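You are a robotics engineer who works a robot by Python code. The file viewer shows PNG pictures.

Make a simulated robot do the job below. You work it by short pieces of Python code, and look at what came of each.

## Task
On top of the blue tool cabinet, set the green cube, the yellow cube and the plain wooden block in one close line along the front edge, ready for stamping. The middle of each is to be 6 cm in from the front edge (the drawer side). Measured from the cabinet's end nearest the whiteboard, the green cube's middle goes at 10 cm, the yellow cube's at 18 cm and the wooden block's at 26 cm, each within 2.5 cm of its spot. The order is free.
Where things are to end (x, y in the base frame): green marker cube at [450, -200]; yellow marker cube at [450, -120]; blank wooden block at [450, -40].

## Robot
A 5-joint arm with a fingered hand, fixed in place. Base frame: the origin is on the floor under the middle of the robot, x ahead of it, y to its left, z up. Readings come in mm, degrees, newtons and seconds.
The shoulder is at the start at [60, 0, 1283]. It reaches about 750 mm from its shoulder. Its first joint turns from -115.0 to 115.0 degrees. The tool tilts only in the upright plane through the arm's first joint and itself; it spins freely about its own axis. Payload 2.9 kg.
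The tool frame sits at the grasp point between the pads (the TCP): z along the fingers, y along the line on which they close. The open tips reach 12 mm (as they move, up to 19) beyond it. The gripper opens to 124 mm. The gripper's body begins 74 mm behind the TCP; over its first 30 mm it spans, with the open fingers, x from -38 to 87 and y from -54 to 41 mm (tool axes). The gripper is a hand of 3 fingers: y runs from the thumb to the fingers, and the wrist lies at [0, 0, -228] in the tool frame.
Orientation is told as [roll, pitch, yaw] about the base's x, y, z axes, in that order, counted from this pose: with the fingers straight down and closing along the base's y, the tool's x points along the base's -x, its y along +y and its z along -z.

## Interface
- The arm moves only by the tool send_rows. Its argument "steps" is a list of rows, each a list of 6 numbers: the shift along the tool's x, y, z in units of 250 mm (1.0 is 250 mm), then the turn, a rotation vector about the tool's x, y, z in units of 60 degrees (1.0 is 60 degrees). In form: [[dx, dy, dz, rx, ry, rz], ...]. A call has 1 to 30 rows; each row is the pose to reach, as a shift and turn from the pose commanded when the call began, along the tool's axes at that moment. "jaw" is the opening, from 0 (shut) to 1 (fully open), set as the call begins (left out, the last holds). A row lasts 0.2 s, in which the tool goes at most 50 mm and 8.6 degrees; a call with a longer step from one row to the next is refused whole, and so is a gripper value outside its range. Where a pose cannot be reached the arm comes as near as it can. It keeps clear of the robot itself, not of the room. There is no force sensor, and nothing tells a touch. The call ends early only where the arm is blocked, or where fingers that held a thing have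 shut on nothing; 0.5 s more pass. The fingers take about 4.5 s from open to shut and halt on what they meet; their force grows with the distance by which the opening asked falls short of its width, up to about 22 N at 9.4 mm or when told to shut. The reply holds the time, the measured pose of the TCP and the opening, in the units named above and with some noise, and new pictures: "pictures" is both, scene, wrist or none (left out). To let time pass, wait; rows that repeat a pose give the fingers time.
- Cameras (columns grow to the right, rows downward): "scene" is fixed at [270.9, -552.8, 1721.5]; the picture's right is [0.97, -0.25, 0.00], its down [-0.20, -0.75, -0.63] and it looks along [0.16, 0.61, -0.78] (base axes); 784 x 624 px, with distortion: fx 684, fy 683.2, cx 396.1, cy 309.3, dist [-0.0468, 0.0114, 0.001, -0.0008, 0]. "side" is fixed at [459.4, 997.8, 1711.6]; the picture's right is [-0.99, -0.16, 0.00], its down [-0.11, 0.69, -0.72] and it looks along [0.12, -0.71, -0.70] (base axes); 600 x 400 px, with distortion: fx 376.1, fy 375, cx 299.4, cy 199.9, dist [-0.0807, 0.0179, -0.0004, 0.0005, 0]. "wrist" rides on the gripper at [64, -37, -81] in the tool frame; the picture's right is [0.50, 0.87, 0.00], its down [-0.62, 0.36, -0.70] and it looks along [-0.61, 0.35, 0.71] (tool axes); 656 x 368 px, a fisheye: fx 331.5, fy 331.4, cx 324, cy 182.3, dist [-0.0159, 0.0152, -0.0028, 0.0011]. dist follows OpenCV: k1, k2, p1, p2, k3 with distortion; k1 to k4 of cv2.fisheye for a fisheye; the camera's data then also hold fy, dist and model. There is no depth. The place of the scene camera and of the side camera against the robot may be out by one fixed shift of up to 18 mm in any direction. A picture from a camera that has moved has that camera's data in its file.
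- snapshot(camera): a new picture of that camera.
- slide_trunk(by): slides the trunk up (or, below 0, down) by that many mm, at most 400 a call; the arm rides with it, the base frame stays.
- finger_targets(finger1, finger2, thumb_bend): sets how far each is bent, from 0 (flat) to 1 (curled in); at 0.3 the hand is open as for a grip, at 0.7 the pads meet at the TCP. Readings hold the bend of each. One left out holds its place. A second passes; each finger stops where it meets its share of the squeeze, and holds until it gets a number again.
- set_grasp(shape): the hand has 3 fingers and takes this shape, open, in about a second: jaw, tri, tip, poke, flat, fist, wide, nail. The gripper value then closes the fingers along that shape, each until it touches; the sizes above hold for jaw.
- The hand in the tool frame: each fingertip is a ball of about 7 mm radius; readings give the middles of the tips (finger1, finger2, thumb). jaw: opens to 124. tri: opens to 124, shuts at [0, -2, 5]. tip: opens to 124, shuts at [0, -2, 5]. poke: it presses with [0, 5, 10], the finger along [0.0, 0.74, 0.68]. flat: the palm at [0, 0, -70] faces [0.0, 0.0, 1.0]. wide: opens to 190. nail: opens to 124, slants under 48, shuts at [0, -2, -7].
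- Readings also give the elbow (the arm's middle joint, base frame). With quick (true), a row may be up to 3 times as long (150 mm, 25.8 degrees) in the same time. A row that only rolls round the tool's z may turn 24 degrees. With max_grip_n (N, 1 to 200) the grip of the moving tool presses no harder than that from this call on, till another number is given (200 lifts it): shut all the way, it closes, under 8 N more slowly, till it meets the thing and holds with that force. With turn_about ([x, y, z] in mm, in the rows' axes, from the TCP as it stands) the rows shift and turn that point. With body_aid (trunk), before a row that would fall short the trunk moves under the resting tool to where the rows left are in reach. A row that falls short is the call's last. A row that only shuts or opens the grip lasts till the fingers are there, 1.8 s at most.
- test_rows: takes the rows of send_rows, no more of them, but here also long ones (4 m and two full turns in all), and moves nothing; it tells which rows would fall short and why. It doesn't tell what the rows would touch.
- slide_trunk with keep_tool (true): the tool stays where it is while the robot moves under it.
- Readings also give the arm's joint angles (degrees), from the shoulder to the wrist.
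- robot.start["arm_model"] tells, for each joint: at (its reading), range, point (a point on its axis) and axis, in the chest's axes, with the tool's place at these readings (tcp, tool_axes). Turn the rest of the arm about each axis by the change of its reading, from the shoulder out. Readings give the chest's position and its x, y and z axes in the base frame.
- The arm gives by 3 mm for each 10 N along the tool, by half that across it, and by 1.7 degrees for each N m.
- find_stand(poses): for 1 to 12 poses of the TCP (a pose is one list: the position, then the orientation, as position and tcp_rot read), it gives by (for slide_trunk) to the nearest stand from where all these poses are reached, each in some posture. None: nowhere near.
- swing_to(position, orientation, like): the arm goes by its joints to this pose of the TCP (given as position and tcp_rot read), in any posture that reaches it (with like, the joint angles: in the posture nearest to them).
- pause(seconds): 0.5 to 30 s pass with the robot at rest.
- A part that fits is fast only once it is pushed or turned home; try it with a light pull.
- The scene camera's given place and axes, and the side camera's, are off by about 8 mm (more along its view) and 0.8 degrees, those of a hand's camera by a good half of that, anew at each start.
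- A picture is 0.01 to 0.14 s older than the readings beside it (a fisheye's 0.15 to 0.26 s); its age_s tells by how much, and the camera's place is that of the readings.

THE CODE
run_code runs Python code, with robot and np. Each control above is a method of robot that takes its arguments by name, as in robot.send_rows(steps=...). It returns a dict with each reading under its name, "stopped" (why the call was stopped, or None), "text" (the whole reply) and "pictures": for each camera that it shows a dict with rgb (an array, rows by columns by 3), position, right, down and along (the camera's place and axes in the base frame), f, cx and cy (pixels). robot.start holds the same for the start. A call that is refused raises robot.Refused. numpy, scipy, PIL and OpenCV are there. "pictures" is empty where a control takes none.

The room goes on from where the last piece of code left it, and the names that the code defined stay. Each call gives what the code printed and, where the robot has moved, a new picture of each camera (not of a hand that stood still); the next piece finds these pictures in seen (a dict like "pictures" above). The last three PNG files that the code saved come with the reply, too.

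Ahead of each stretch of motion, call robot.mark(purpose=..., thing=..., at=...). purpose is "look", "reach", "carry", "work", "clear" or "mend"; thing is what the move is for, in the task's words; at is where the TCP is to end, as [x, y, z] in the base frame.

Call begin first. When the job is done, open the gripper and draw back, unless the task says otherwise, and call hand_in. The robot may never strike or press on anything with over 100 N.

Request:
begin()

```text
The code runs in /workdir/runs/start0.
time: 0.0
position: [281.9, 157.7, 1213.9]
tcp_rot: [-0.1, 0.0, -0.1]
width: 123.9
shape: jaw
bend: [0.3, 0.3, 0.3]
fingertips: [[59.6, 33.9, 4.6], [-58.1, 34.4, 5.5], [0.2, -69.1, 4.8]]
joint angles: [-34.9, 9.2, 0.0, 122.2, 0.0, 48.6, -55.1]
elbow: [122.3, 44.9, 1565.8]
trunk travel left (down, up): [-824.0, 166.0]
chest position: [-0.1, 4.1, 1283.4]
chest axes: [[1.0, 0.0, 0.0001], [0.0, 1.0, -0.0016], [-0.0001, 0.0016, 1.0]]
at 0 s; pictures: scene, wrist, side
```

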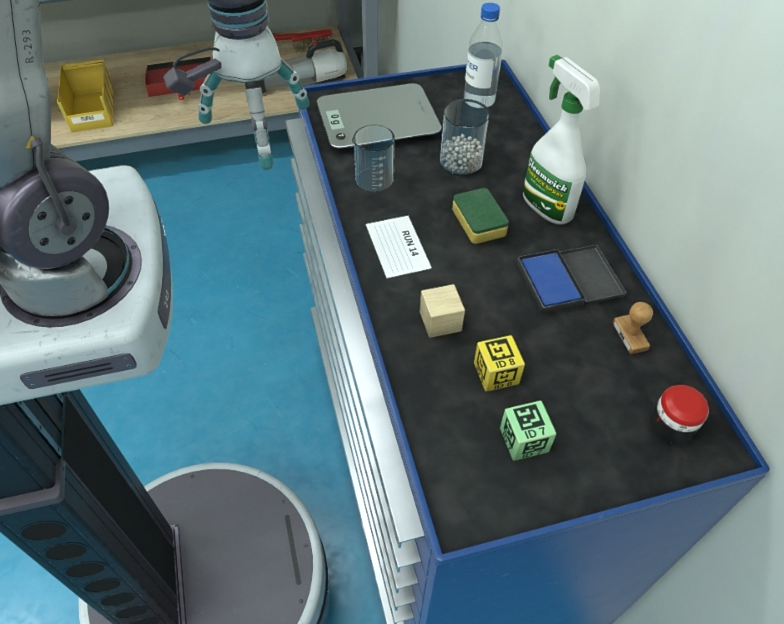

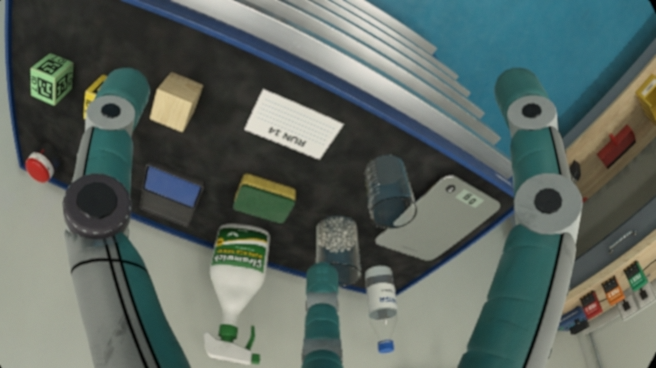

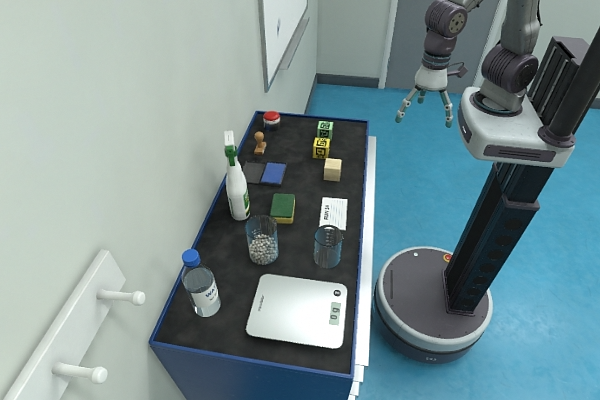

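```python
import cv2, json
from PIL import Image
S=robot.start
print(S.keys())
for k,v in S.items():
    if k not in('pictures','text'): print(k,v)
for k,p in S['pictures'].items():
    print(k,{a:b for a,b in p.items() if a!='rgb'})
def crop(p,box,s,name):
    im=Image.fromarray(p['rgb']).crop(box); im=im.resize((im.width*s,im.height*s),Image.BICUBIC); im.save(name)
crop(S['pictures']['scene'],(400,270,580,470),5,'a.png')
crop(S['pictures']['side'],(290,105,390,195),10,'b.png')
crop(S['pictures']['wrist'],(10,30,230,150),5,'c.png')
```

```text
dict_keys(['stopped', 'text', 'time', 'position', 'tcp_rot', 'width', 'shape', 'bend', 'fingertips', 'joint angles', 'elbow', 'trunk travel left (down, up)', 'chest position', 'chest axes', 'pictures', 'arm_model'])
stopped None
time 0.0
position [281.9, 157.7, 1213.9]
tcp_rot [-0.1, 0.0, -0.1]
width 123.9
shape jaw
bend [0.3, 0.3, 0.3]
fingertips [[59.6, 33.9, 4.6], [-58.1, 34.4, 5.5], [0.2, -69.1, 4.8]]
joint angles [-34.9, 9.2, 0.0, 122.2, 0.0, 48.6, -55.1]
elbow [122.3, 44.9, 1565.8]
trunk travel left (down, up) [-824.0, 166.0]
chest position [-0.1, 4.1, 1283.4]
chest axes [[1.0, 0.0, 0.0001], [0.0, 1.0, -0.0016], [-0.0001, 0.0016, 1.0]]
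arm_model {'at': [-34.92, 9.19, 0.0, 122.15, 0.0, 48.64, -55.08], 'range': [[-112.0, 112.0], [-18.0, 155.0], [0.0, 0.0], [2.0, 147.0], [0.0, 0.0], [-115.0, 115.0], [-172.0, 172.0]], 'point': [[60.1, -1.9, -99.9], [60.1, -2.1, 0.1], [71.7, 5.8, 87.1], [125.3, 42.9, 284.9], [187.7, 86.5, 261.9], [282.4, 152.8, 160.4], [282.4, 152.9, 90.4]], 'axis': [[-0.0001, 0.0016, -1.0], [-0.5725, 0.8199, 0.0014], [0.0, 0.0, 0.0], [-0.5725, 0.8199, 0.0014], [0.0, 0.0, 0.0], [-0.5725, 0.8199, 0.0014], [0.0002, 0.0019, -1.0]], 'slides': [False, False, False, False, False, False, False], 'tcp': [282.4, 153.2, -67.7], 'tool_axes': [[-1.0, 0.0, -0.0002], [0.0, 1.0, 0.0019], [0.0002, 0.0019, -1.0]]}
scene {'position': array([ 270.9, -552.8, 1721.5]), 'right': array([ 0.9679, -0.2513,  0.    ]), 'down': array([-0.1958, -0.7541, -0.6269]), 'along': array([ 0.1575,  0.6068, -0.7791]), 'f': 684.0, 'cx': 396.1, 'cy': 309.3, 'fy': 683.2, 'dist': array([-0.0468,  0.0114,  0.001 , -0.0008,  0.    ]), 'model': 'radial', 'age_s': 0.081}
wrist {'position': array([ 217.8,  119.6, 1295.5]), 'right': array([-4.989e-01,  8.666e-01, -8.000e-04]), 'down': array([0.6175, 0.3562, 0.7014]), 'along': array([ 0.6081,  0.3494, -0.7128]), 'f': 331.5, 'cx': 324.0, 'cy': 182.3, 'fy': 331.4, 'dist': array([-0.0159,  0.0152, -0.0028,  0.0011]), 'model': 'fisheye', 'age_s': 0.216}
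side {'position': array([ 459.4,  997.8, 1711.6]), 'right': array([-0.9869, -0.161 ,  0.    ]), 'down': array([-0.112 ,  0.6864, -0.7185]), 'along': array([ 0.1157, -0.7092, -0.6955]), 'f': 376.1, 'cx': 299.4, 'cy': 199.9, 'fy': 375.0, 'dist': array([-0.0807,  0.0179, -0.0004,  0.0005,  0.    ]), 'model': 'radial', 'age_s': 0.082}
at 0 s; pictures: a.png, b.png, c.png
```

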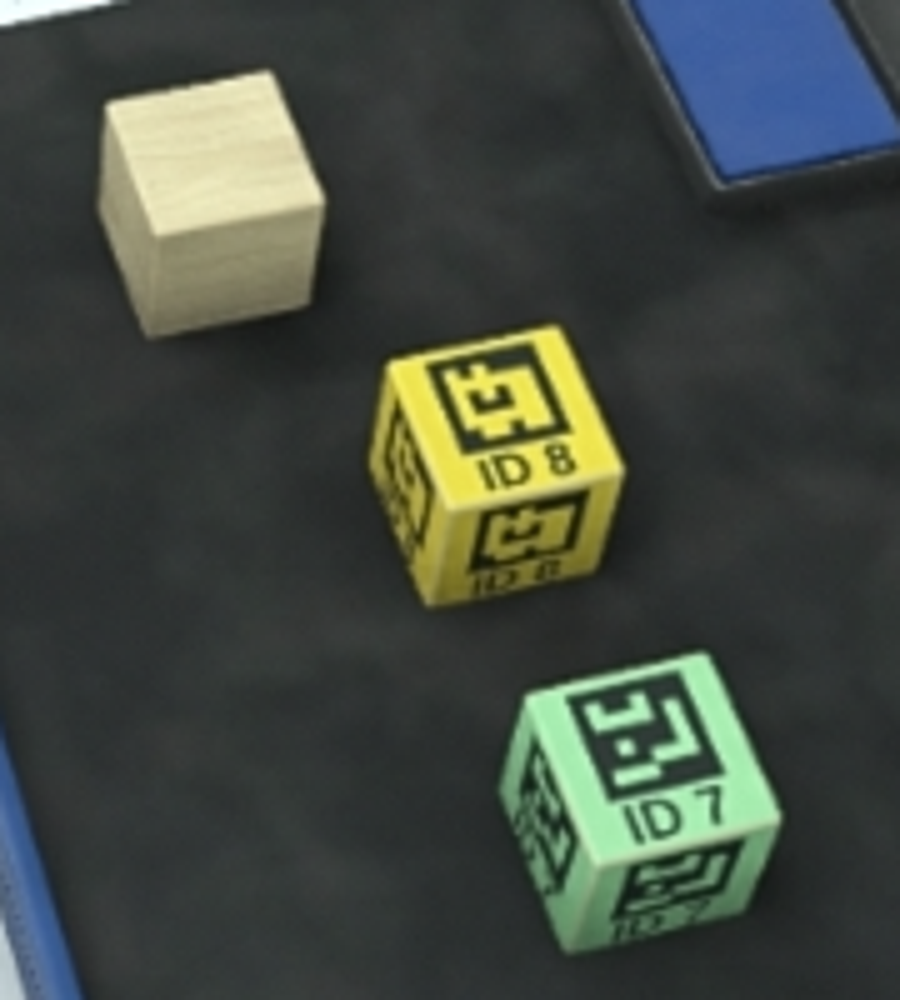

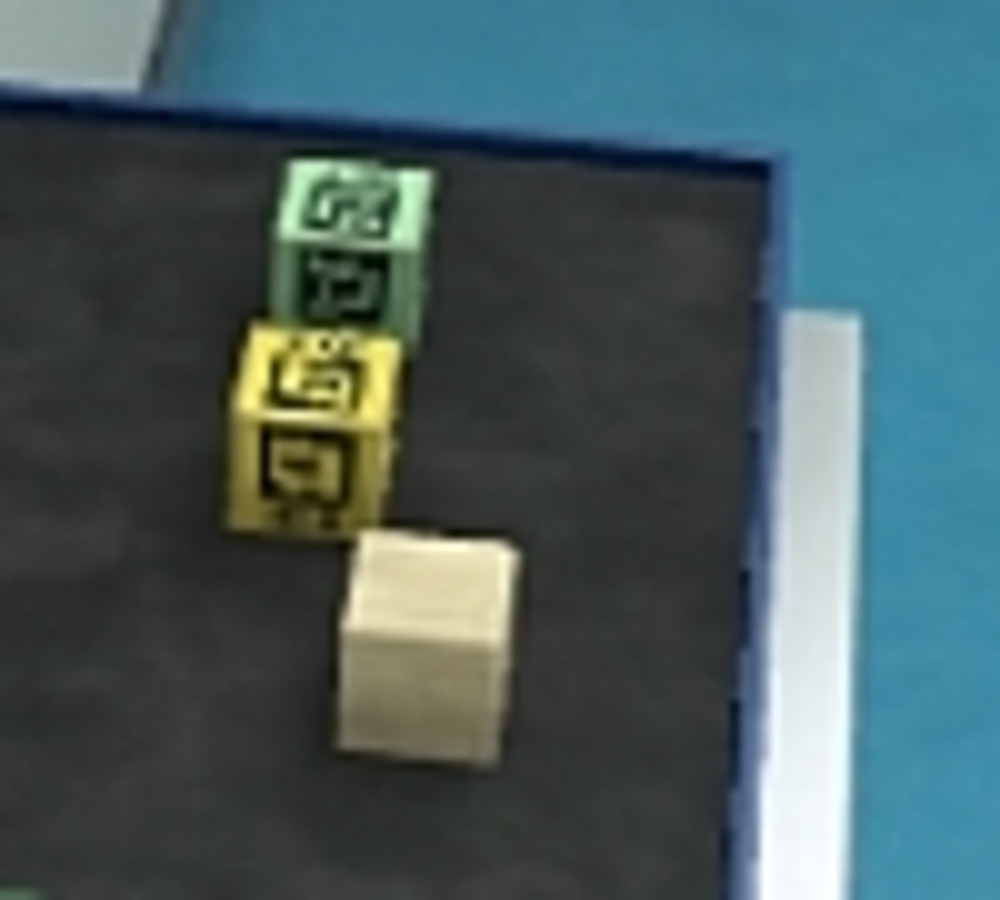

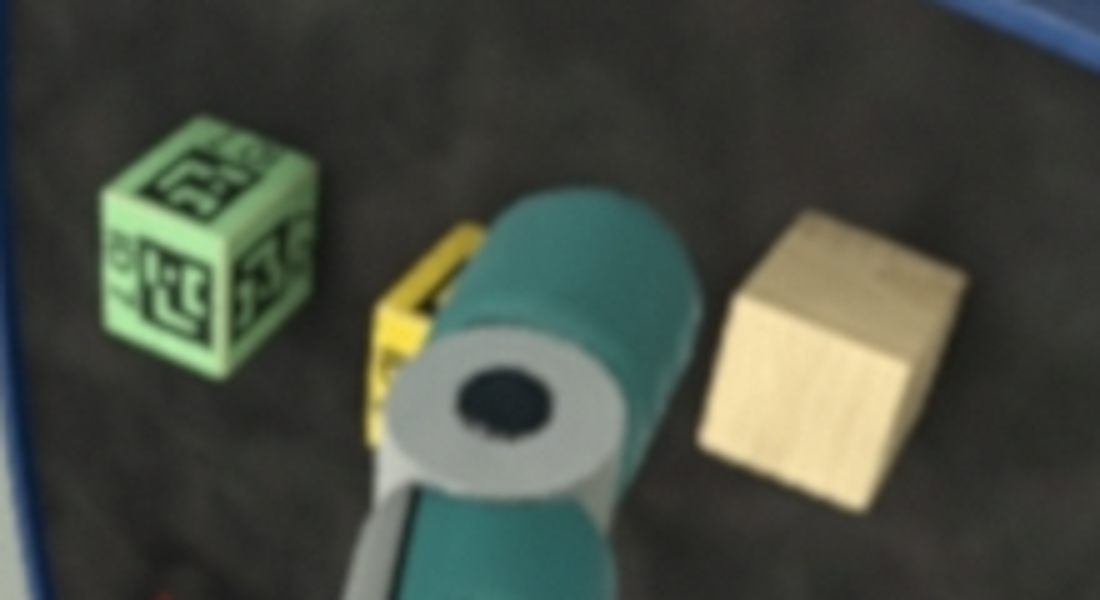

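```python
from scipy.spatial.transform import Rotation as Ro
from scipy.optimize import least_squares
def KK(p): return np.array([[p['f'],0,p['cx']],[0,p['fy'],p['cy']],[0,0,1.]])
def RR(p):
    M=np.stack([p['right'],p['down'],p['along']],1); u,_,vt=np.linalg.svd(M); return u@vt
def ray(p,uv):
    a=np.array(uv,float).reshape(1,1,2)
    n=(cv2.fisheye.undistortPoints(a,KK(p),np.array(p['dist'])) if p['model']=='fisheye' else cv2.undistortPoints(a,KK(p),np.array(p['dist']))).ravel()
    d=RR(p)@np.array([n[0],n[1],1]); return np.array(p['position'],float),d/np.linalg.norm(d)
def proj(p,X,dp=np.zeros(6)):
    X=np.array(X,float).reshape(-1,3)
    R=RR(p); pos=p['position']+R@dp[:3]; R=R@Ro.from_rotvec(np.radians(dp[3:])).as_matrix()
    c=((X-pos)@R).reshape(-1,1,3)
    if p['model']=='fisheye': return cv2.fisheye.projectPoints(c,np.zeros(3),np.zeros(3),KK(p),np.array(p['dist']))[0].reshape(-1,2)
    return cv2.projectPoints(c,np.zeros(3),np.zeros(3),KK(p),np.array(p['dist']))[0].reshape(-1,2)
def tri(rs):
    A=sum(np.eye(3)-np.outer(d,d) for o,d in rs); b=sum((np.eye(3)-np.outer(d,d))@o for o,d in rs)
    X=np.linalg.solve(A,b); return X.round(1),[round(float(np.linalg.norm(np.cross(X-o,d))),1) for o,d in rs]
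def onz(p,uv,z):
    o,d=ray(p,uv); return o+d*(z-o[2])/d[2]
P0=S['pictures']; sc,sd,wr=P0['scene'],P0['side'],P0['wrist']
A=lambda x,y:(400+x/5-.5,270+y/5-.5)
B=lambda x,y:(290+x/10-.5,105+y/10-.5)
C=lambda x,y:(10+x/5-.5,30+y/5-.5)
# corner keys (sx,sy,top)
obs={'wood':{'scene':{(-1,1,1):A(106,102),(1,1,1):A(272,69),(1,-1,1):A(326,200),(-1,-1,1):A(157,236),(-1,-1,0):A(148,338),(1,-1,0):A(309,303),(-1,1,0):A(99,207)},
 'side':{(1,-1,1):B(360,531),(-1,-1,1):B(521,542),(-1,1,1):B(506,640),(1,1,1):B(340,627),(1,1,0):B(337,750),(-1,1,0):B(497,765)},
 'wrist':{(-1,-1,1):C(737,293),(-1,1,1):C(911,362),(1,1,1):C(863,515),(1,-1,1):C(697,442),(-1,-1,0):C(808,209),(-1,1,0):C(968,273)}},
'yellow':{'scene':{(-1,1,1):A(387,359),(1,1,1):A(559,323),(1,-1,1):A(627,470),(-1,-1,1):A(449,508),(-1,-1,0):A(428,607),(1,-1,0):A(598,570),(-1,1,0):A(368,462)},
 'side':{(1,-1,1):B(252,322),(-1,-1,1):B(405,333),(-1,1,1):B(388,421),(1,1,1):B(229,409),(1,1,0):B(226,528),(-1,1,0):B(380,540)},
 'wrist':{(-1,-1,1):C(375,303),(-1,-1,0):C(468,221),(1,-1,1):C(366,443)}},
'green':{'scene':{(-1,1,1):A(526,691),(1,1,1):A(707,651),(1,-1,1):A(782,820),(-1,-1,1):A(596,864),(-1,-1,0):A(566,954),(1,-1,0):A(745,911),(-1,1,0):A(500,788)},
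 'side':{(1,-1,1):B(289,159),(-1,-1,1):B(438,168),(-1,1,1):B(424,247),(1,1,1):B(272,237)},
 'wrist':{(-1,-1,1):C(101,191),(-1,1,1):C(225,234),(1,1,1):C(221,382),(1,-1,1):C(103,329),(-1,-1,0):C(203,115),(-1,1,0):C(318,158)}}}
for n,o in obs.items():
    print(n)
    for k in o['scene']:
        rs=[ray(P0[c],o[c][k]) for c in o if k in o[c]]
        if len(rs)>1: print(k,tri(rs))
crop(sc,(400,420,784,624),3,'a.png')
crop(sc,(170,0,530,200),3,'b.png')
crop(sd,(130,50,480,400),3,'c.png')
```

```text
wood
(-1, 1, 1) (array([474.1,  71.3, 955.1]), [3.8, 8.3, 5.0])
(1, 1, 1) (array([526.7,  72.2, 954.5]), [4.9, 8.1, 3.9])
(1, -1, 1) (array([526.3,  20.5, 953.6]), [4.3, 7.8, 4.0])
(-1, -1, 1) (array([474.4,  20.4, 954.7]), [3.8, 7.8, 5.2])
(-1, -1, 0) (array([472.5,  23.6, 900.6]), [1.4, 1.4])
(-1, 1, 0) (array([473.8,  72.2, 904.9]), [4.1, 7.0, 3.6])
yellow
(-1, 1, 1) (array([524.8, -40.8, 957.9]), [5.4, 5.4])
(1, 1, 1) (array([577.6, -39.8, 956.4]), [6.9, 6.9])
(1, -1, 1) (array([576.8, -89.4, 953.9]), [4.9, 8.7, 4.7])
(-1, -1, 1) (array([524. , -89.4, 955. ]), [3.7, 8.2, 5.7])
(-1, -1, 0) (array([523.1, -85.5, 897.9]), [1.2, 1.2])
(-1, 1, 0) (array([524.5, -40.5, 907.3]), [5.8, 5.8])
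green
(-1, 1, 1) (array([ 523.9, -147.6,  953. ]), [2.5, 7.5, 5.7])
(1, 1, 1) (array([ 577.4, -147.6,  952.4]), [5.4, 7.9, 3.6])
(1, -1, 1) (array([ 577.3, -199.3,  952.7]), [5.7, 8.6, 3.9])
(-1, -1, 1) (array([ 524.4, -198.9,  954. ]), [3.6, 7.4, 5.5])
(-1, -1, 0) (array([ 523.6, -195.8,  896.8]), [1.4, 1.4])
(-1, 1, 0) (array([ 522.7, -145.4,  897.7]), [0.8, 0.8])
at 0 s; pictures: a.png, b.png, c.png
```

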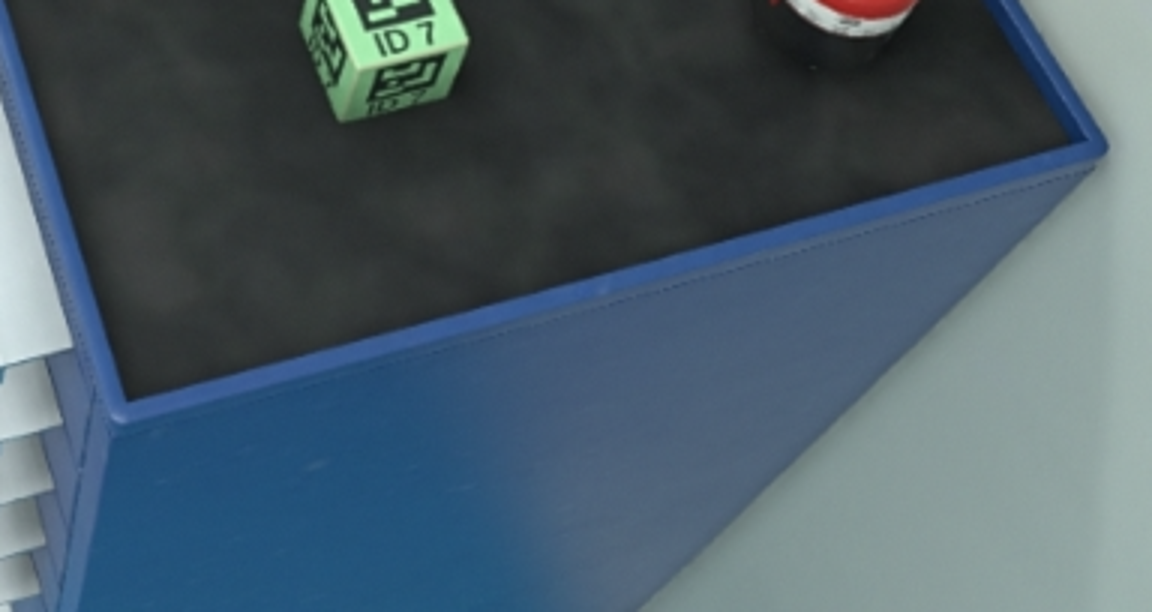

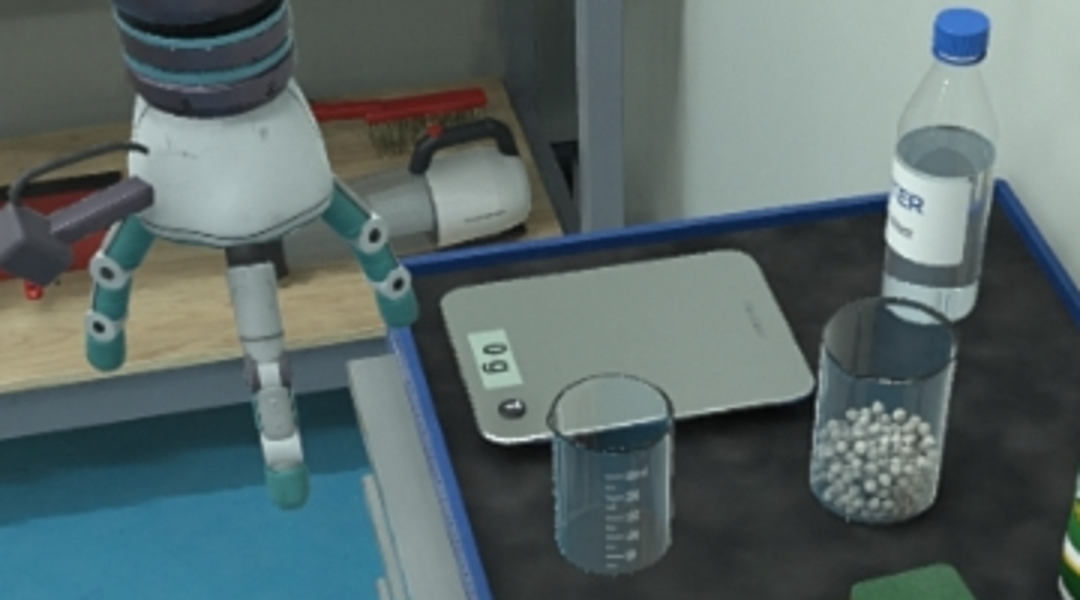

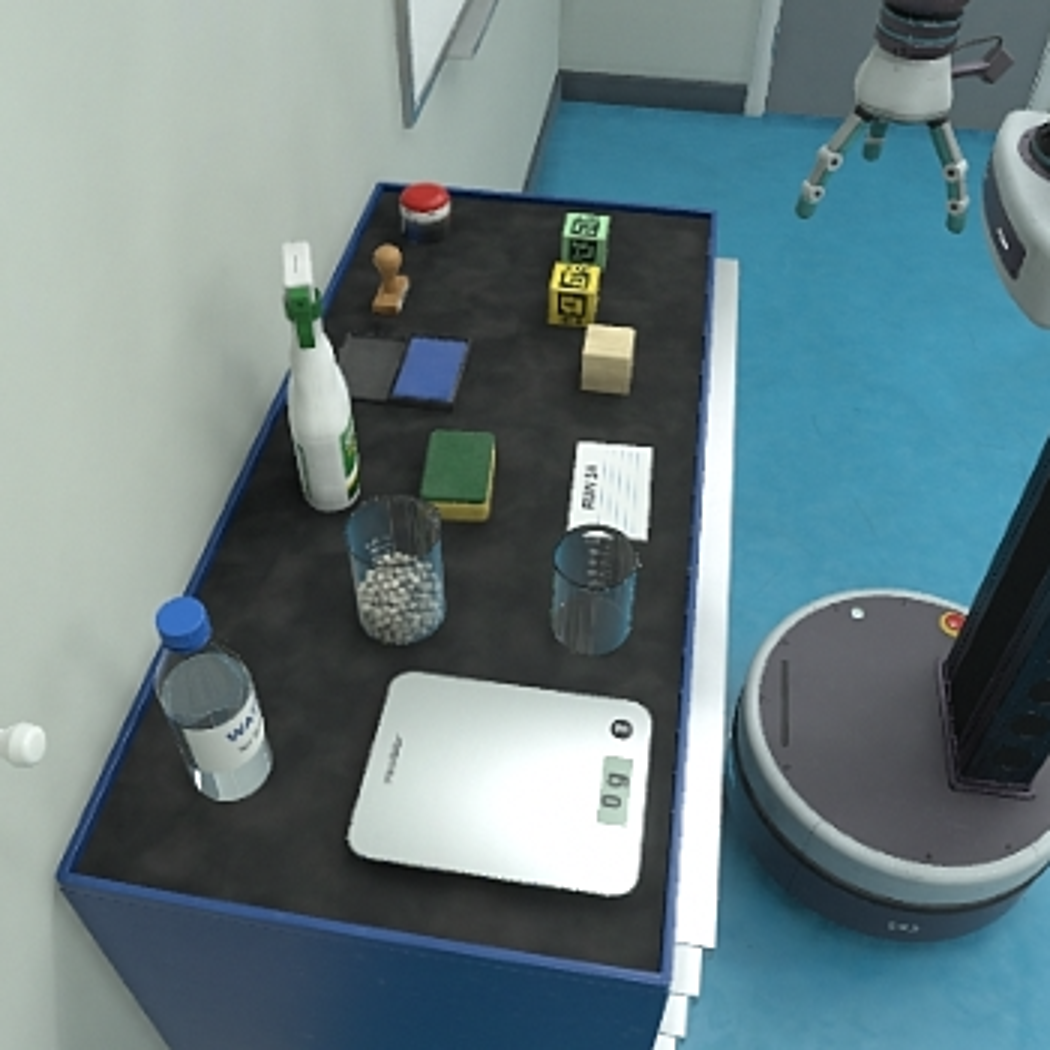

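```python
R0=np.diag([-1.,1,-1])
def Rtool(rpy): return Ro.from_euler('xyz',rpy,degrees=True).as_matrix()@R0
def tips(r): return np.array(r['position'])+np.array(r['fingertips'])@Rtool(r['tcp_rot']).T
T=tips(S); print(T, proj(sc,T), proj(sd,T), proj(wr,T))
a3=lambda x,y:(400+x/3-.5,420+y/3-.5); b3=lambda x,y:(170+x/3-.5,y/3-.5); c3=lambda x,y:(130+x/3-.5,50+y/3-.5)
tipobs={'scene':[b3(105,352),b3(400,308),b3(288,487)],'side':[c3(955,223),c3(804,210),c3(871,153)]}
cab={'scene':{(0,0):a3(112,420),(1,0):a3(1108,148),(1,1):b3(1003,179)},'side':{(0,0):c3(717,211),(1,0):c3(378,182),(1,1):c3(57,879),(0,1):c3(671,982)}}
cams=['scene','side','wrist']; names=['wood','yellow','green']
def corner(c,k,z0):
    x,y,yaw,s=c; v=Ro.from_euler('z',yaw,degrees=True).apply([k[0]*s/2,k[1]*s/2,0]); return np.array([x,y,z0+k[2]*s])+v
def res(q,usecab):
    r=[]; z0=q[30]; x0,x1,y0,y1,zr=q[31:36]
    for i,c in enumerate(cams):
        dp=q[6*i:6*i+6]
        r+=list(dp/(np.array([10,10,13,.6,.6,.6]) if i<2 else np.array([3,3,4,.4,.4,.4])))
        for j,n in enumerate(names):
            for k,uv in obs[n][c].items(): r+=list((proj(P0[c],corner(q[18+4*j:22+4*j],k,z0),dp)[0]-uv)/.5)
        if c in tipobs: r+=list(((proj(P0[c],T,dp)-tipobs[c])/1.2).ravel())
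        if c in cab:
            for k,uv in cab[c].items(): r+=list((proj(P0[c],[[x0,x1][k[0]],[y0,y1][k[1]],zr],dp)[0]-uv)/1.)
    if usecab: r+=[(x0-390)/2,(y0+300)/2]
    return np.array(r)
q0=np.r_[np.zeros(18),500,45,0,50,550,-65,0,50,550,-175,0,50,900,390,850,-300,620,910]
np.set_printoptions(suppress=True,precision=1,linewidth=150)
for u in (0,1):
    o=least_squares(res,q0,args=(u,)); q=o.x
    print(o.cost,len(o.fun)); print(q[:18].reshape(3,6)); print(q[18:30].reshape(3,4)); print(q[30:])
    print('sd',np.sqrt(np.diag(np.linalg.inv(o.jac.T@o.jac)))[18:])
```

```text
[[ 222.35924331  191.69588981 1209.24084037]
 [ 340.05993396  191.98889234 1208.33996908]
 [ 281.57938368   88.59218199 1209.2206095 ]] [[207.47064841 123.71520177]
 [301.2198006  109.65525264]
 [265.95561944 167.53054473]] [[450.24877734 131.32448221]
 [401.12142486 126.90513924]
 [422.18803973 107.40080661]] [[514.02242237  81.43448926]
 [327.62663676 262.83373785]
 [138.21558109  80.36799222]]
29.565439479077853 148
[[-9.9 -2.7  8.5 -0.5  0.6 -0.2]
 [10.9 12.2  6.5 -0.2 -0.2  0.2]
 [ 0.  -1.   2.8  0.7  0.2  0.1]]
[[ 498.    48.1    0.1   51.3]
 [ 548.   -61.7   -0.1   51.6]
 [ 547.9 -171.8    0.1   51.3]]
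[ 890.4  387.1  842.8 -299.   694.7  898.6]
sd [2.2 2.2 0.4 0.5 2.6 2.7 0.4 0.5 2.6 3.3 0.4 0.5 3.2 1.8 5.4 4.3 5.5 4.1]
30.12220409984894 150
[[-9.9 -2.3  6.4 -0.5  0.7 -0.2]
 [10.2 12.6  3.5 -0.2 -0.2  0.2]
 [-0.1 -0.7  2.9  0.7  0.2  0.1]]
[[ 499.1   48.1    0.2   51.5]
 [ 549.3  -62.    -0.1   51.7]
 [ 549.2 -172.4    0.1   51.5]]
[ 889.7  388.5  845.1 -300.   696.6  898.1]
sd [1.6 1.6 0.4 0.4 1.8 1.5 0.4 0.4 1.9 1.6 0.4 0.4 2.8 1.3 4.1 1.8 5.1 3.8]
at 0 s; pictures: none, as the robot has not moved
```

```python
from scipy.interpolate import BSpline
cmd=np.array(S['position'],float); Rc=Rtool(S['tcp_rot'])
def curve(pts,rad=40):
    pts=[np.array(p,float) for p in pts]; out=[pts[0]]
    for i in range(1,len(pts)-1):
        a,b,c=pts[i-1:i+2]; la,lc=np.linalg.norm(a-b),np.linalg.norm(c-b)
        ra=min(rad,la*(.5 if i>1 else .8)); rc=min(rad,lc*(.5 if i<len(pts)-2 else .8))
        p,q_=b+(a-b)/la*ra,b+(c-b)/lc*rc
        out+=[(1-t)**2*p+2*t*(1-t)*b+t*t*q_ for t in np.linspace(0,1,20)]
    out.append(pts[-1]); return np.array(out)
def sample(pts,vmax=36,rad=40):
    c=curve(pts,rad); s=np.r_[0,np.cumsum(np.linalg.norm(np.diff(c,axis=0),axis=1))]
    n=max(3,int(np.ceil(s[-1]*1.5/vmax))); t=np.arange(1,n+1)/n; u=(3*t*t-2*t**3)*s[-1]
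    return np.stack([np.interp(u,s,c[:,k]) for k in range(3)],1)
def mkrows(W,Rg=R0):
    rv=Ro.from_matrix(Rc.T@Rg).as_rotvec(degrees=True); n=len(W)
    return [list(map(float,np.r_[Rc.T@(w-cmd)/250,rv*(i+1)/n/60])) for i,w in enumerate(W)]
log=[]
def show(r): print({k:r[k] for k in('stopped','time','position','tcp_rot','width','bend','fingertips')})
def go(pts,vmax=36,rad=40,**kw):
    global cmd,Rc
    W=sample([cmd]+list(pts),vmax,rad)
    r=robot.send_rows(steps=mkrows(W),**kw); cmd=W[-1].copy(); Rc=R0.copy(); show(r); log.append(r)
    if r['stopped']: print(r['text'])
    return r
print(robot.test_rows(steps=mkrows(np.array([[499,43,1020],[499,43,930],[450,-45,930],[549,-67,930],[450,-125,930],[549,-177,930],[450,-205,930],[420,-205,1100.]])))['text'])
robot.mark(purpose='reach',thing='plain wooden block',at=[499,43,1005])
r=go([[499,43,1075],[499,43,1005]],vmax=45,rad=70,jaw=0.75,pictures='both')
```

```text
would fall short: row 6 (row 6: the arm is stretched; short by 12.0 mm and 0.0 degrees; another posture of the arm reaches the last pose; with body_aid the robot looks for a place from which the rows are in reach)
fingertips at the last pose, as now bent (base frame): [[362.0, -172.0, 1095.0], [480.0, -172.0, 1095.0], [421.0, -275.0, 1095.0]]
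{'stopped': None, 'time': 3.6, 'position': [500.0, 42.3, 1005.6], 'tcp_rot': [-0.1, 0.0, -0.1], 'width': 92.1, 'bend': [0.4, 0.4, 0.41], 'fingertips': [[46.1, 26.1, 5.4], [-45.8, 26.0, 5.4], [0.2, -52.5, 5.0]]}
at 4 s; pictures: scene, wrist, side
```

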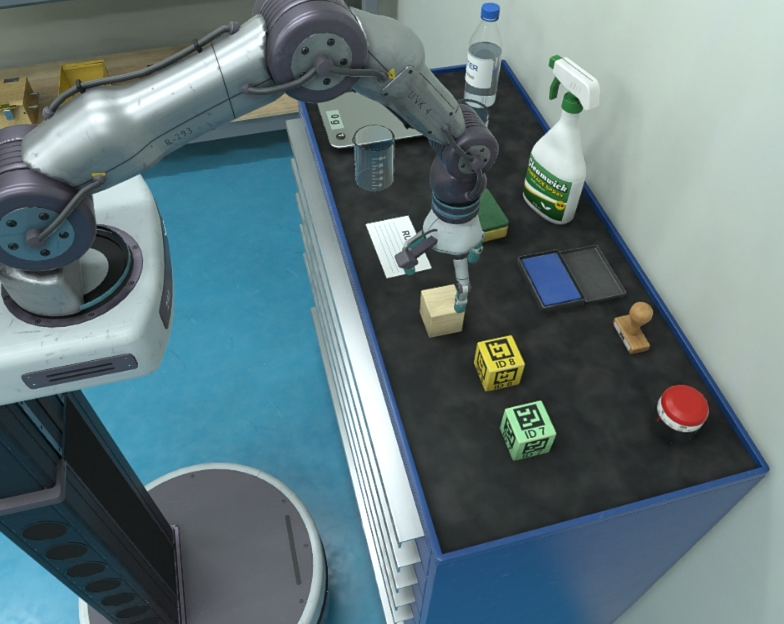

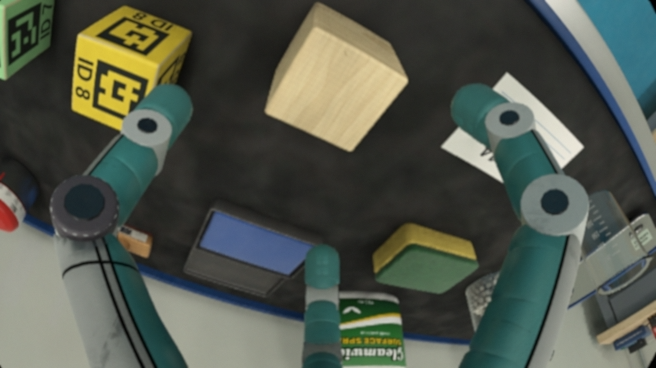

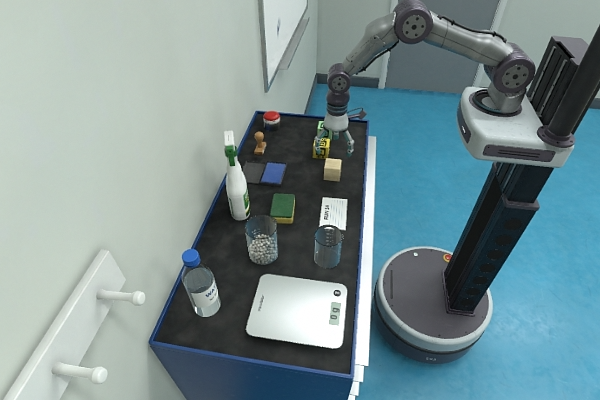

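```python
P1=dict(seen); r1=r
crop(P1['wrist'],(230,0,450,170),5,'a.png')
crop(P1['wrist'],(0,0,220,170),5,'b.png')
crop(P1['scene'],(380,200,520,340),7,'c.png')
print({a:b for a,b in P1['wrist'].items() if a!='rgb'}); print(r['text'])
for j,n in enumerate(names):
    for k in [(-1,-1,1),(-1,1,1),(1,1,1),(1,-1,1),(-1,-1,0),(-1,1,0),(1,-1,0),(1,1,0)]:
        print(n,k,proj(P1['wrist'],corner(q[18+4*j:22+4*j],k,q[30]),q[12:18]))
```

```text
{'position': array([ 435.7,    4.9, 1084.7]), 'right': array([-0.5,  0.9, -0. ]), 'down': array([0.6, 0.4, 0.7]), 'along': array([ 0.6,  0.3, -0.7]), 'f': 331.5, 'cx': 324.0, 'cy': 182.3, 'fy': 331.4, 'dist': array([-0.,  0., -0.,  0.]), 'model': 'fisheye', 'age_s': 0.231}
time: 3.6
position: [500.0, 42.3, 1005.6]
tcp_rot: [-0.1, 0.0, -0.1]
width: 92.1
shape: jaw
bend: [0.4, 0.4, 0.41]
fingertips: [[46.1, 26.1, 5.4], [-45.8, 26.0, 5.4], [0.2, -52.5, 5.0]]
joint angles: [-5.4, 62.1, 0.0, 79.7, 0.0, 38.1, -84.6]
elbow: [336.0, 24.8, 1391.6]
joints allow a turn about the tool's z of: [250.0, -80.0]
trunk travel left (down, up): [-824.0, 166.0]
chest position: [1.3, 1.2, 1282.4]
chest axes: [[1.0, 0.0, -0.0011], [0.0, 1.0, -0.0013], [0.0011, 0.0013, 1.0]]
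wood (-1, -1, 1) [[314.1  20.7]]
wood (-1, 1, 1) [[409.6  75.4]]
wood (1, 1, 1) [[351.5 148.5]]
wood (1, -1, 1) [[264.1 108.7]]
wood (-1, -1, 0) [[316.3  -2.8]]
wood (-1, 1, 0) [[390.7  39.7]]
wood (1, -1, 0) [[276.2  67. ]]
wood (1, 1, 0) [[346.1 101.2]]
yellow (-1, -1, 1) [[76.6 29.4]]
yellow (-1, 1, 1) [[159.1  61.7]]
yellow (1, 1, 1) [[141.1 137.3]]
yellow (1, -1, 1) [[ 70.1 107. ]]
yellow (-1, -1, 0) [[124.3   1.7]]
yellow (-1, 1, 0) [[193.3  28.4]]
yellow (1, -1, 0) [[110.1  68.1]]
yellow (1, 1, 0) [[171.5  93.3]]
green (-1, -1, 1) [[-45.3 -13.3]]
green (-1, 1, 1) [[3.4 2.9]]
green (1, 1, 1) [[ 4.8 77.6]]
green (1, -1, 1) [[-40.5  57.2]]
green (-1, -1, 0) [[  9.5 -35. ]]
green (-1, 1, 0) [[ 57.3 -20.9]]
green (1, -1, 0) [[ 6.1 27.2]]
green (1, 1, 0) [[50. 44.]]
at 4 s; pictures: a.png, b.png, c.png
```

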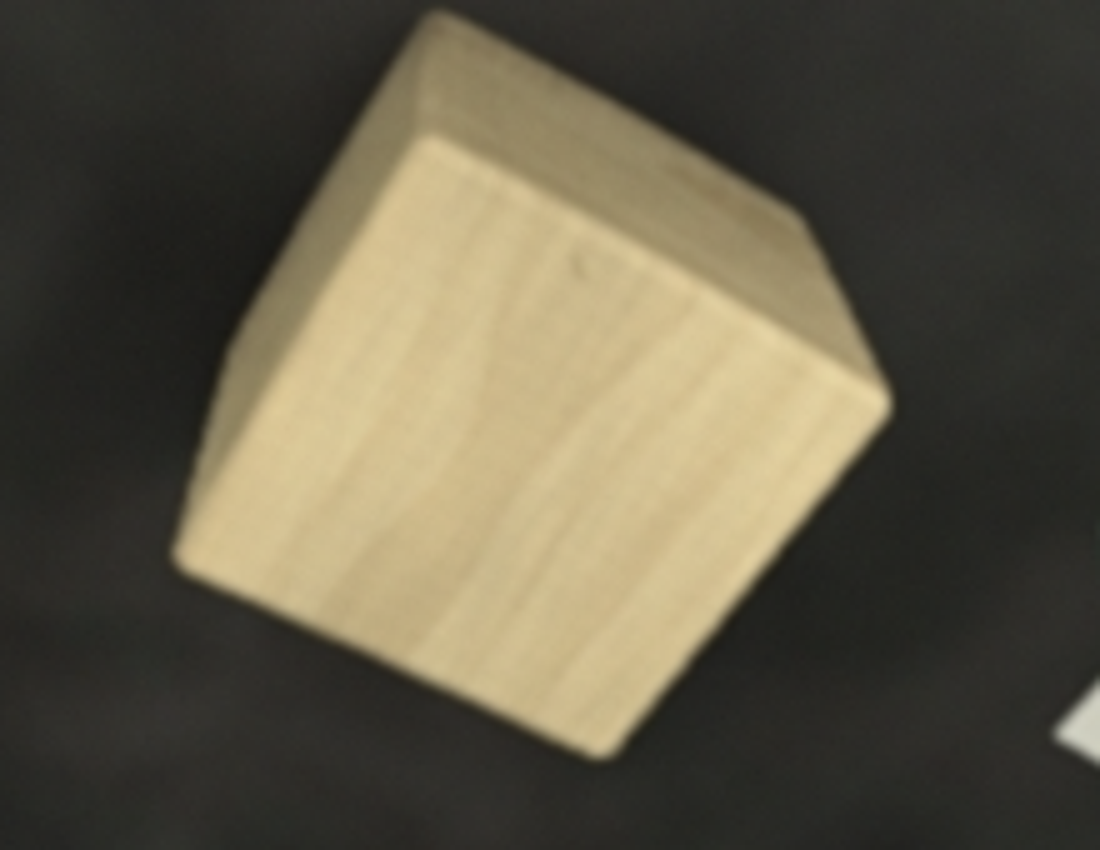

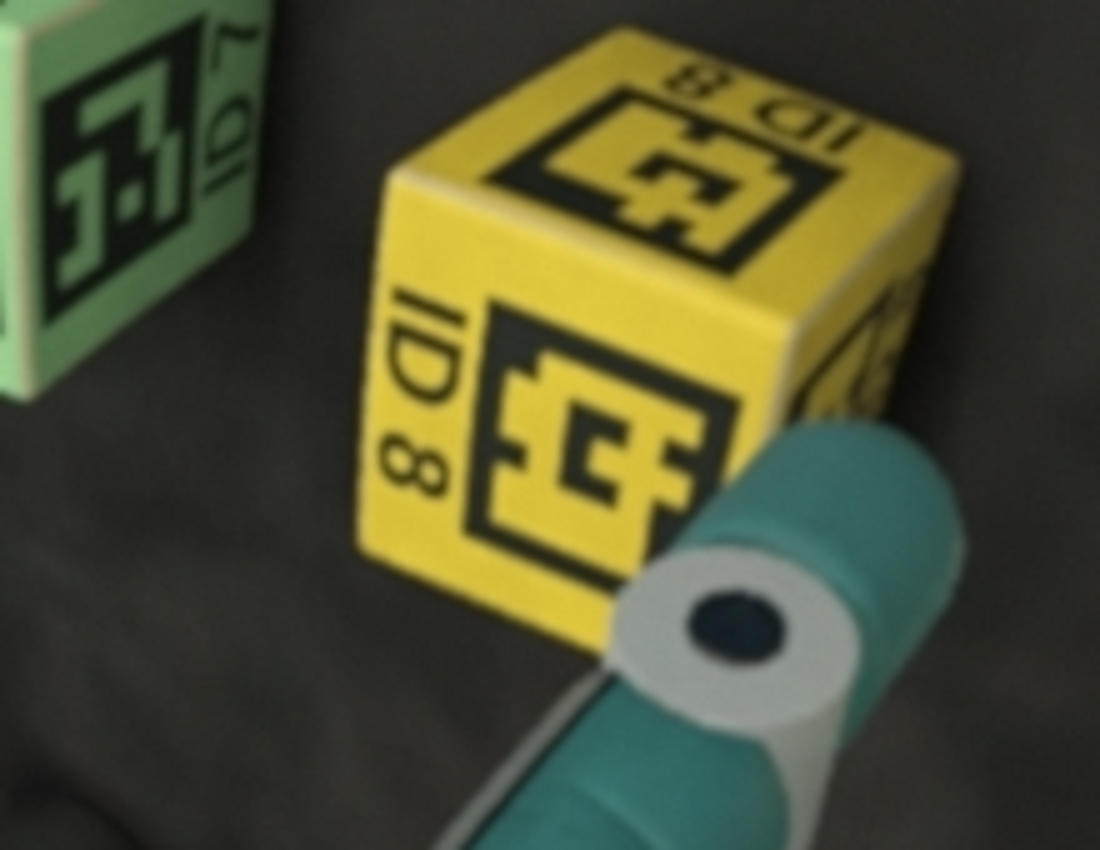

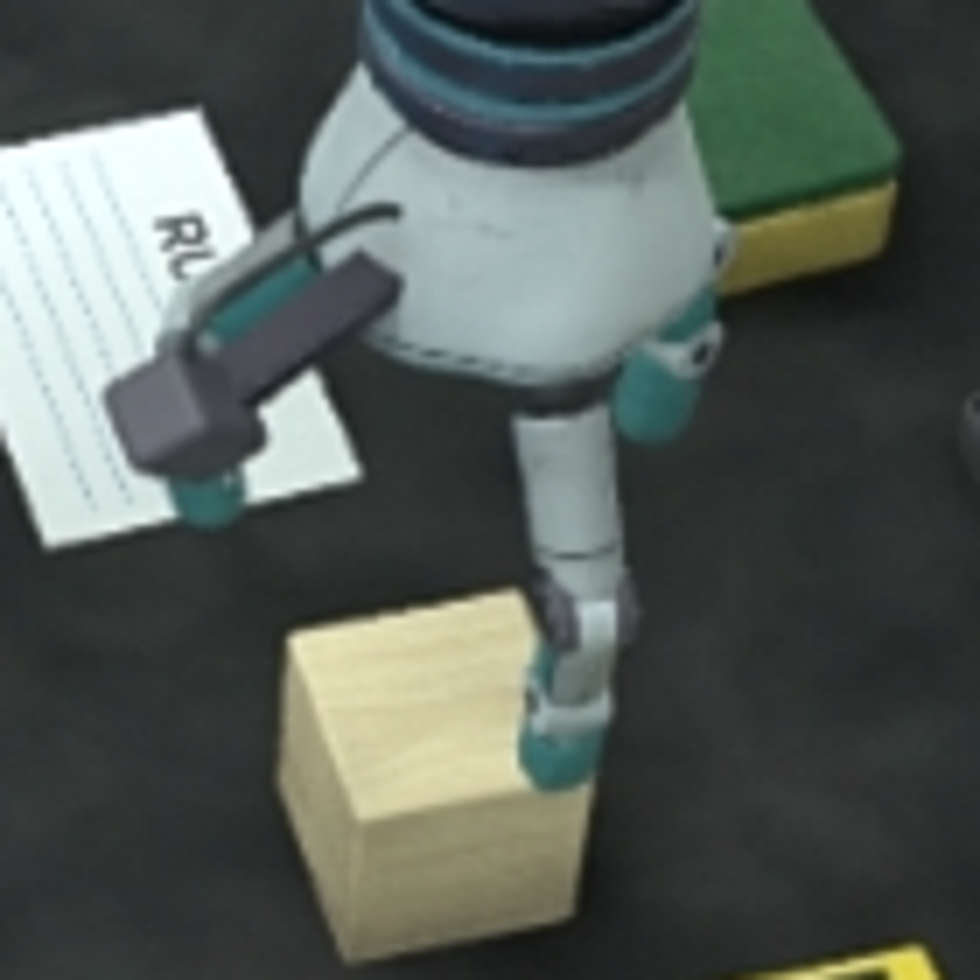

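```python
a5=lambda x,y:(230+x/5-.5,y/5-.5); b5=lambda x,y:(x/5-.5,y/5-.5); c7=lambda x,y:(380+x/7-.5,200+y/7-.5)
obs1={'wood':{(-1,-1,1):a5(425,128),(-1,1,1):a5(898,402),(1,1,1):a5(606,768),(1,-1,1):a5(168,563),(-1,-1,0):a5(433,4),(-1,1,0):a5(800,212),(1,-1,0):a5(230,345)},
'yellow':{(-1,-1,1):b5(388,170),(-1,1,1):b5(795,325),(1,-1,1):b5(356,550),(-1,-1,0):b5(620,22),(-1,1,0):b5(964,158)},
'green':{(-1,1,1):b5(18,30),(1,1,1):b5(26,404),(1,1,0):b5(251,235)}}
T1=tips(r1); t1=[c7(208,492),c7(652,405),c7(557,752)]
def res2(q,u):
    r=list(res(q[:36],u)); dp=q[12:18]+q[36:42]
    r+=list(q[36:42]/np.array([1.5,1.5,1.5,.15,.15,.15]))
    for j,n in enumerate(names):
        for k,uv in obs1[n].items(): r+=list((proj(P1['wrist'],corner(q[18+4*j:22+4*j],k,q[30]),dp)[0]-uv)/.7)
    r+=list(((proj(sc,T1,q[:6])-t1)/1.2).ravel())
    return np.array(r)
for u in (0,1):
    o=least_squares(res2,np.r_[q0,np.zeros(6)],args=(u,)); q=o.x
    print(o.cost,len(o.fun)); print(q[:18].reshape(3,6)); print(q[18:30].reshape(3,4)); print(q[30:])
    print('sd',np.sqrt(np.diag(np.linalg.inv(o.jac.T@o.jac)))[18:36])
print(proj(P1['wrist'],T1,q[12:18]))
print(robot.find_stand(poses=[[549,-177,930,0,0,0],[549,-177,1000,0,0,0],[450,-205,930,0,0,0],[549,-67,930,0,0,0]]))
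```

```text
39.55200436729898 190
[[-11.3  -2.9  10.2  -0.4   0.8  -0.3]
 [ 10.5  12.    3.6  -0.2  -0.2   0.2]
 [  0.5  -0.9   2.2   0.5   0.3   0. ]]
[[ 499.3   49.8   -0.1   51.5]
 [ 549.3  -60.     0.1   51.3]
 [ 549.2 -169.9    0.1   51.3]]
[ 890.9  388.4  844.4 -297.2  697.2  899.7    0.7   -0.7   -0.2    0.     0.1   -0. ]
sd [1.1 1.6 0.2 0.2 1.2 1.5 0.3 0.3 1.3 1.5 0.3 0.3 2.  1.4 3.  2.  4.3 3.1]
40.286171001399865 192
[[-11.   -2.5   8.6  -0.4   0.7  -0.3]
 [ 10.7  12.4   3.7  -0.2  -0.2   0.2]
 [  0.1  -0.8   1.8   0.5   0.3   0. ]]
[[ 499.5   49.2   -0.    51.5]
 [ 549.6  -60.7    0.1   51.4]
 [ 549.5 -170.8    0.1   51.4]]
[ 891.   388.9  844.6 -298.5  697.   900.2    0.5   -0.7   -0.2    0.     0.1   -0. ]
sd [1.  1.4 0.2 0.2 1.2 1.3 0.3 0.2 1.2 1.3 0.3 0.3 2.  1.1 2.9 1.4 4.2 3. ]
[[472.7 104.4]
 [322.1 256.1]
 [174.2 106.3]]
{'stopped': None, 'text': 'by: None', 'by': None, 'pictures': {}}
at 4 s; pictures: scene, wrist, side
```

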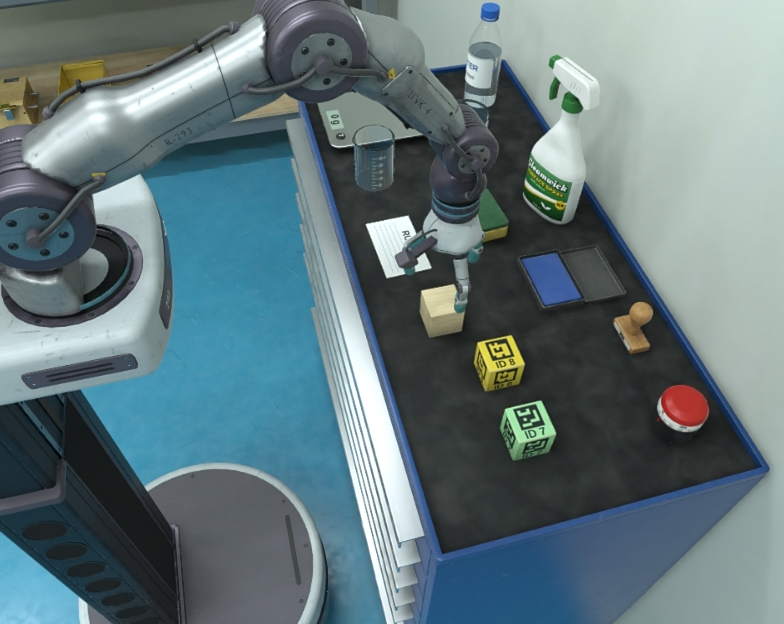

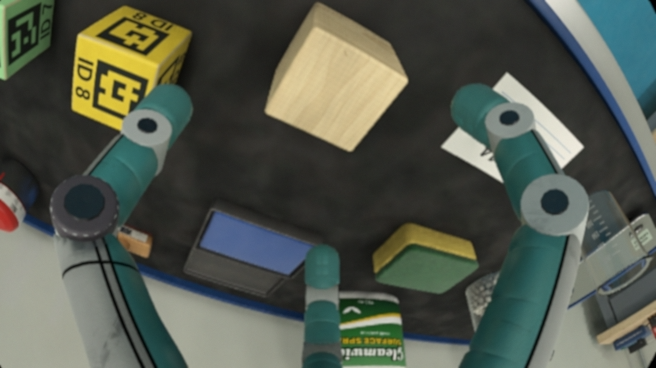

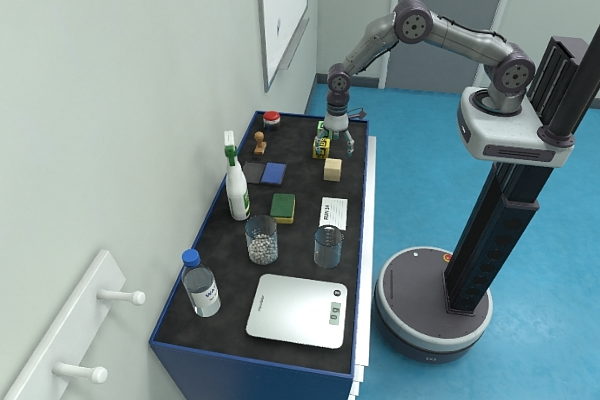

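```python
def grip(j,n=1,**kw):
    r=robot.send_rows(steps=[[0]*6]*n,jaw=j,**kw); show(r); log.append(r); return r
robot.mark(purpose='reach',thing='plain wooden block',at=[499,44,923])
r=go([[499,44,923]],vmax=28)
if not r['stopped']: r=grip(0,max_grip_n=14)
```

```text
{'stopped': None, 'time': 5.0, 'position': [499.7, 43.3, 922.9], 'tcp_rot': [-0.1, 0.1, -0.1], 'width': 92.1, 'bend': [0.4, 0.4, 0.41], 'fingertips': [[46.1, 26.1, 5.4], [-45.8, 26.0, 5.4], [0.2, -52.5, 5.0]]}
{'stopped': None, 'time': 8.1, 'position': [499.7, 43.3, 923.4], 'tcp_rot': [-0.1, 0.0, -0.1], 'width': 44.1, 'bend': [0.52, 0.52, 0.61], 'fingertips': [[29.9, 17.3, 3.8], [-29.6, 17.6, 3.3], [0.6, -17.5, 2.4]]}
at 8 s; pictures: scene, wrist, side
```

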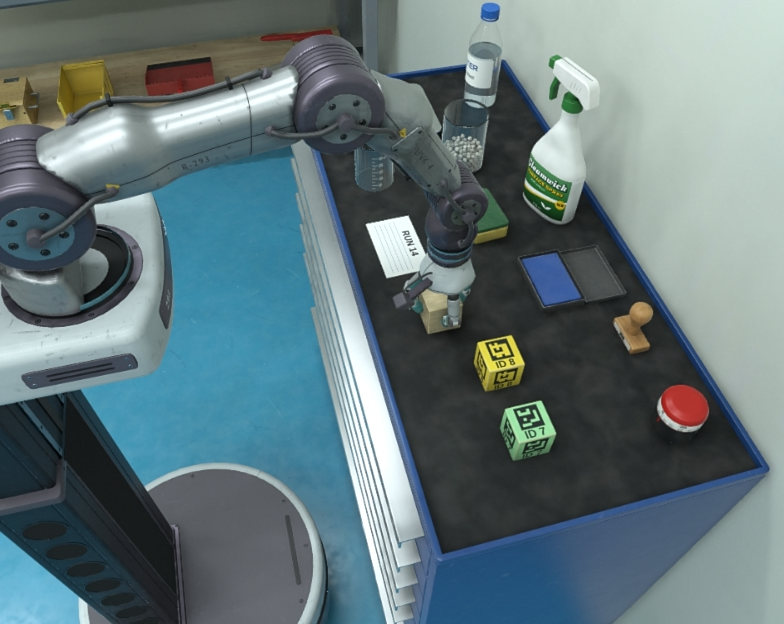

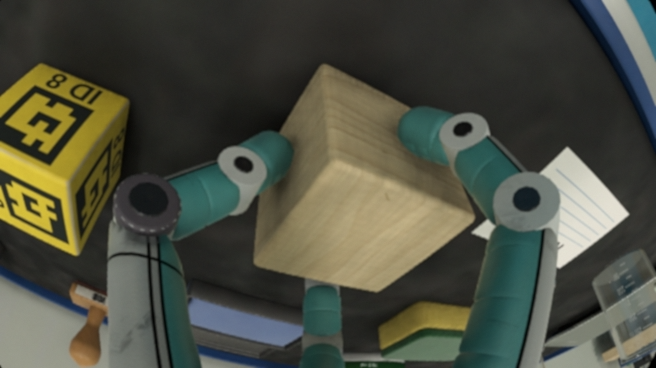

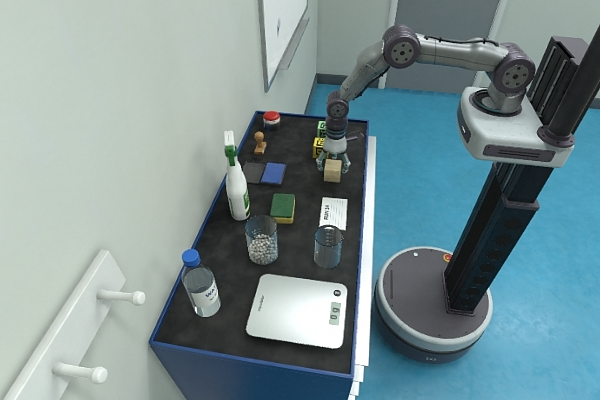

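```python
def fitcube(p,ob,x0,dp,s=51.3):
    ks=np.array([[k[0],k[1],2*k[2]-1] for k in ob])*s/2; uv=np.array(list(ob.values()),float)
    f=lambda x:(proj(p,x[:3]+Ro.from_rotvec(x[3:],degrees=True).apply(ks),dp)-uv).ravel()
    o=least_squares(f,np.r_[x0,0,0,0]); return o.x,np.abs(o.fun).max()
print(fitcube(seen['wrist'],{(-1,-1,0):(323,62),(-1,-1,1):(330,161),(-1,1,1):(477,218),(1,1,1):(377,292),(1,-1,1):(252,264)},[500,55,917],q[12:18]))
crop(seen['wrist'],(200,40,520,310),3,'a.png'); crop(seen['scene'],(380,220,520,360),6,'b.png')
```

```text
(array([499.6,  57.1, 919.5,  -2.8,   0.7,   1.1]), np.float64(1.3355891481505182))
at 8 s; pictures: a.png, b.png
```

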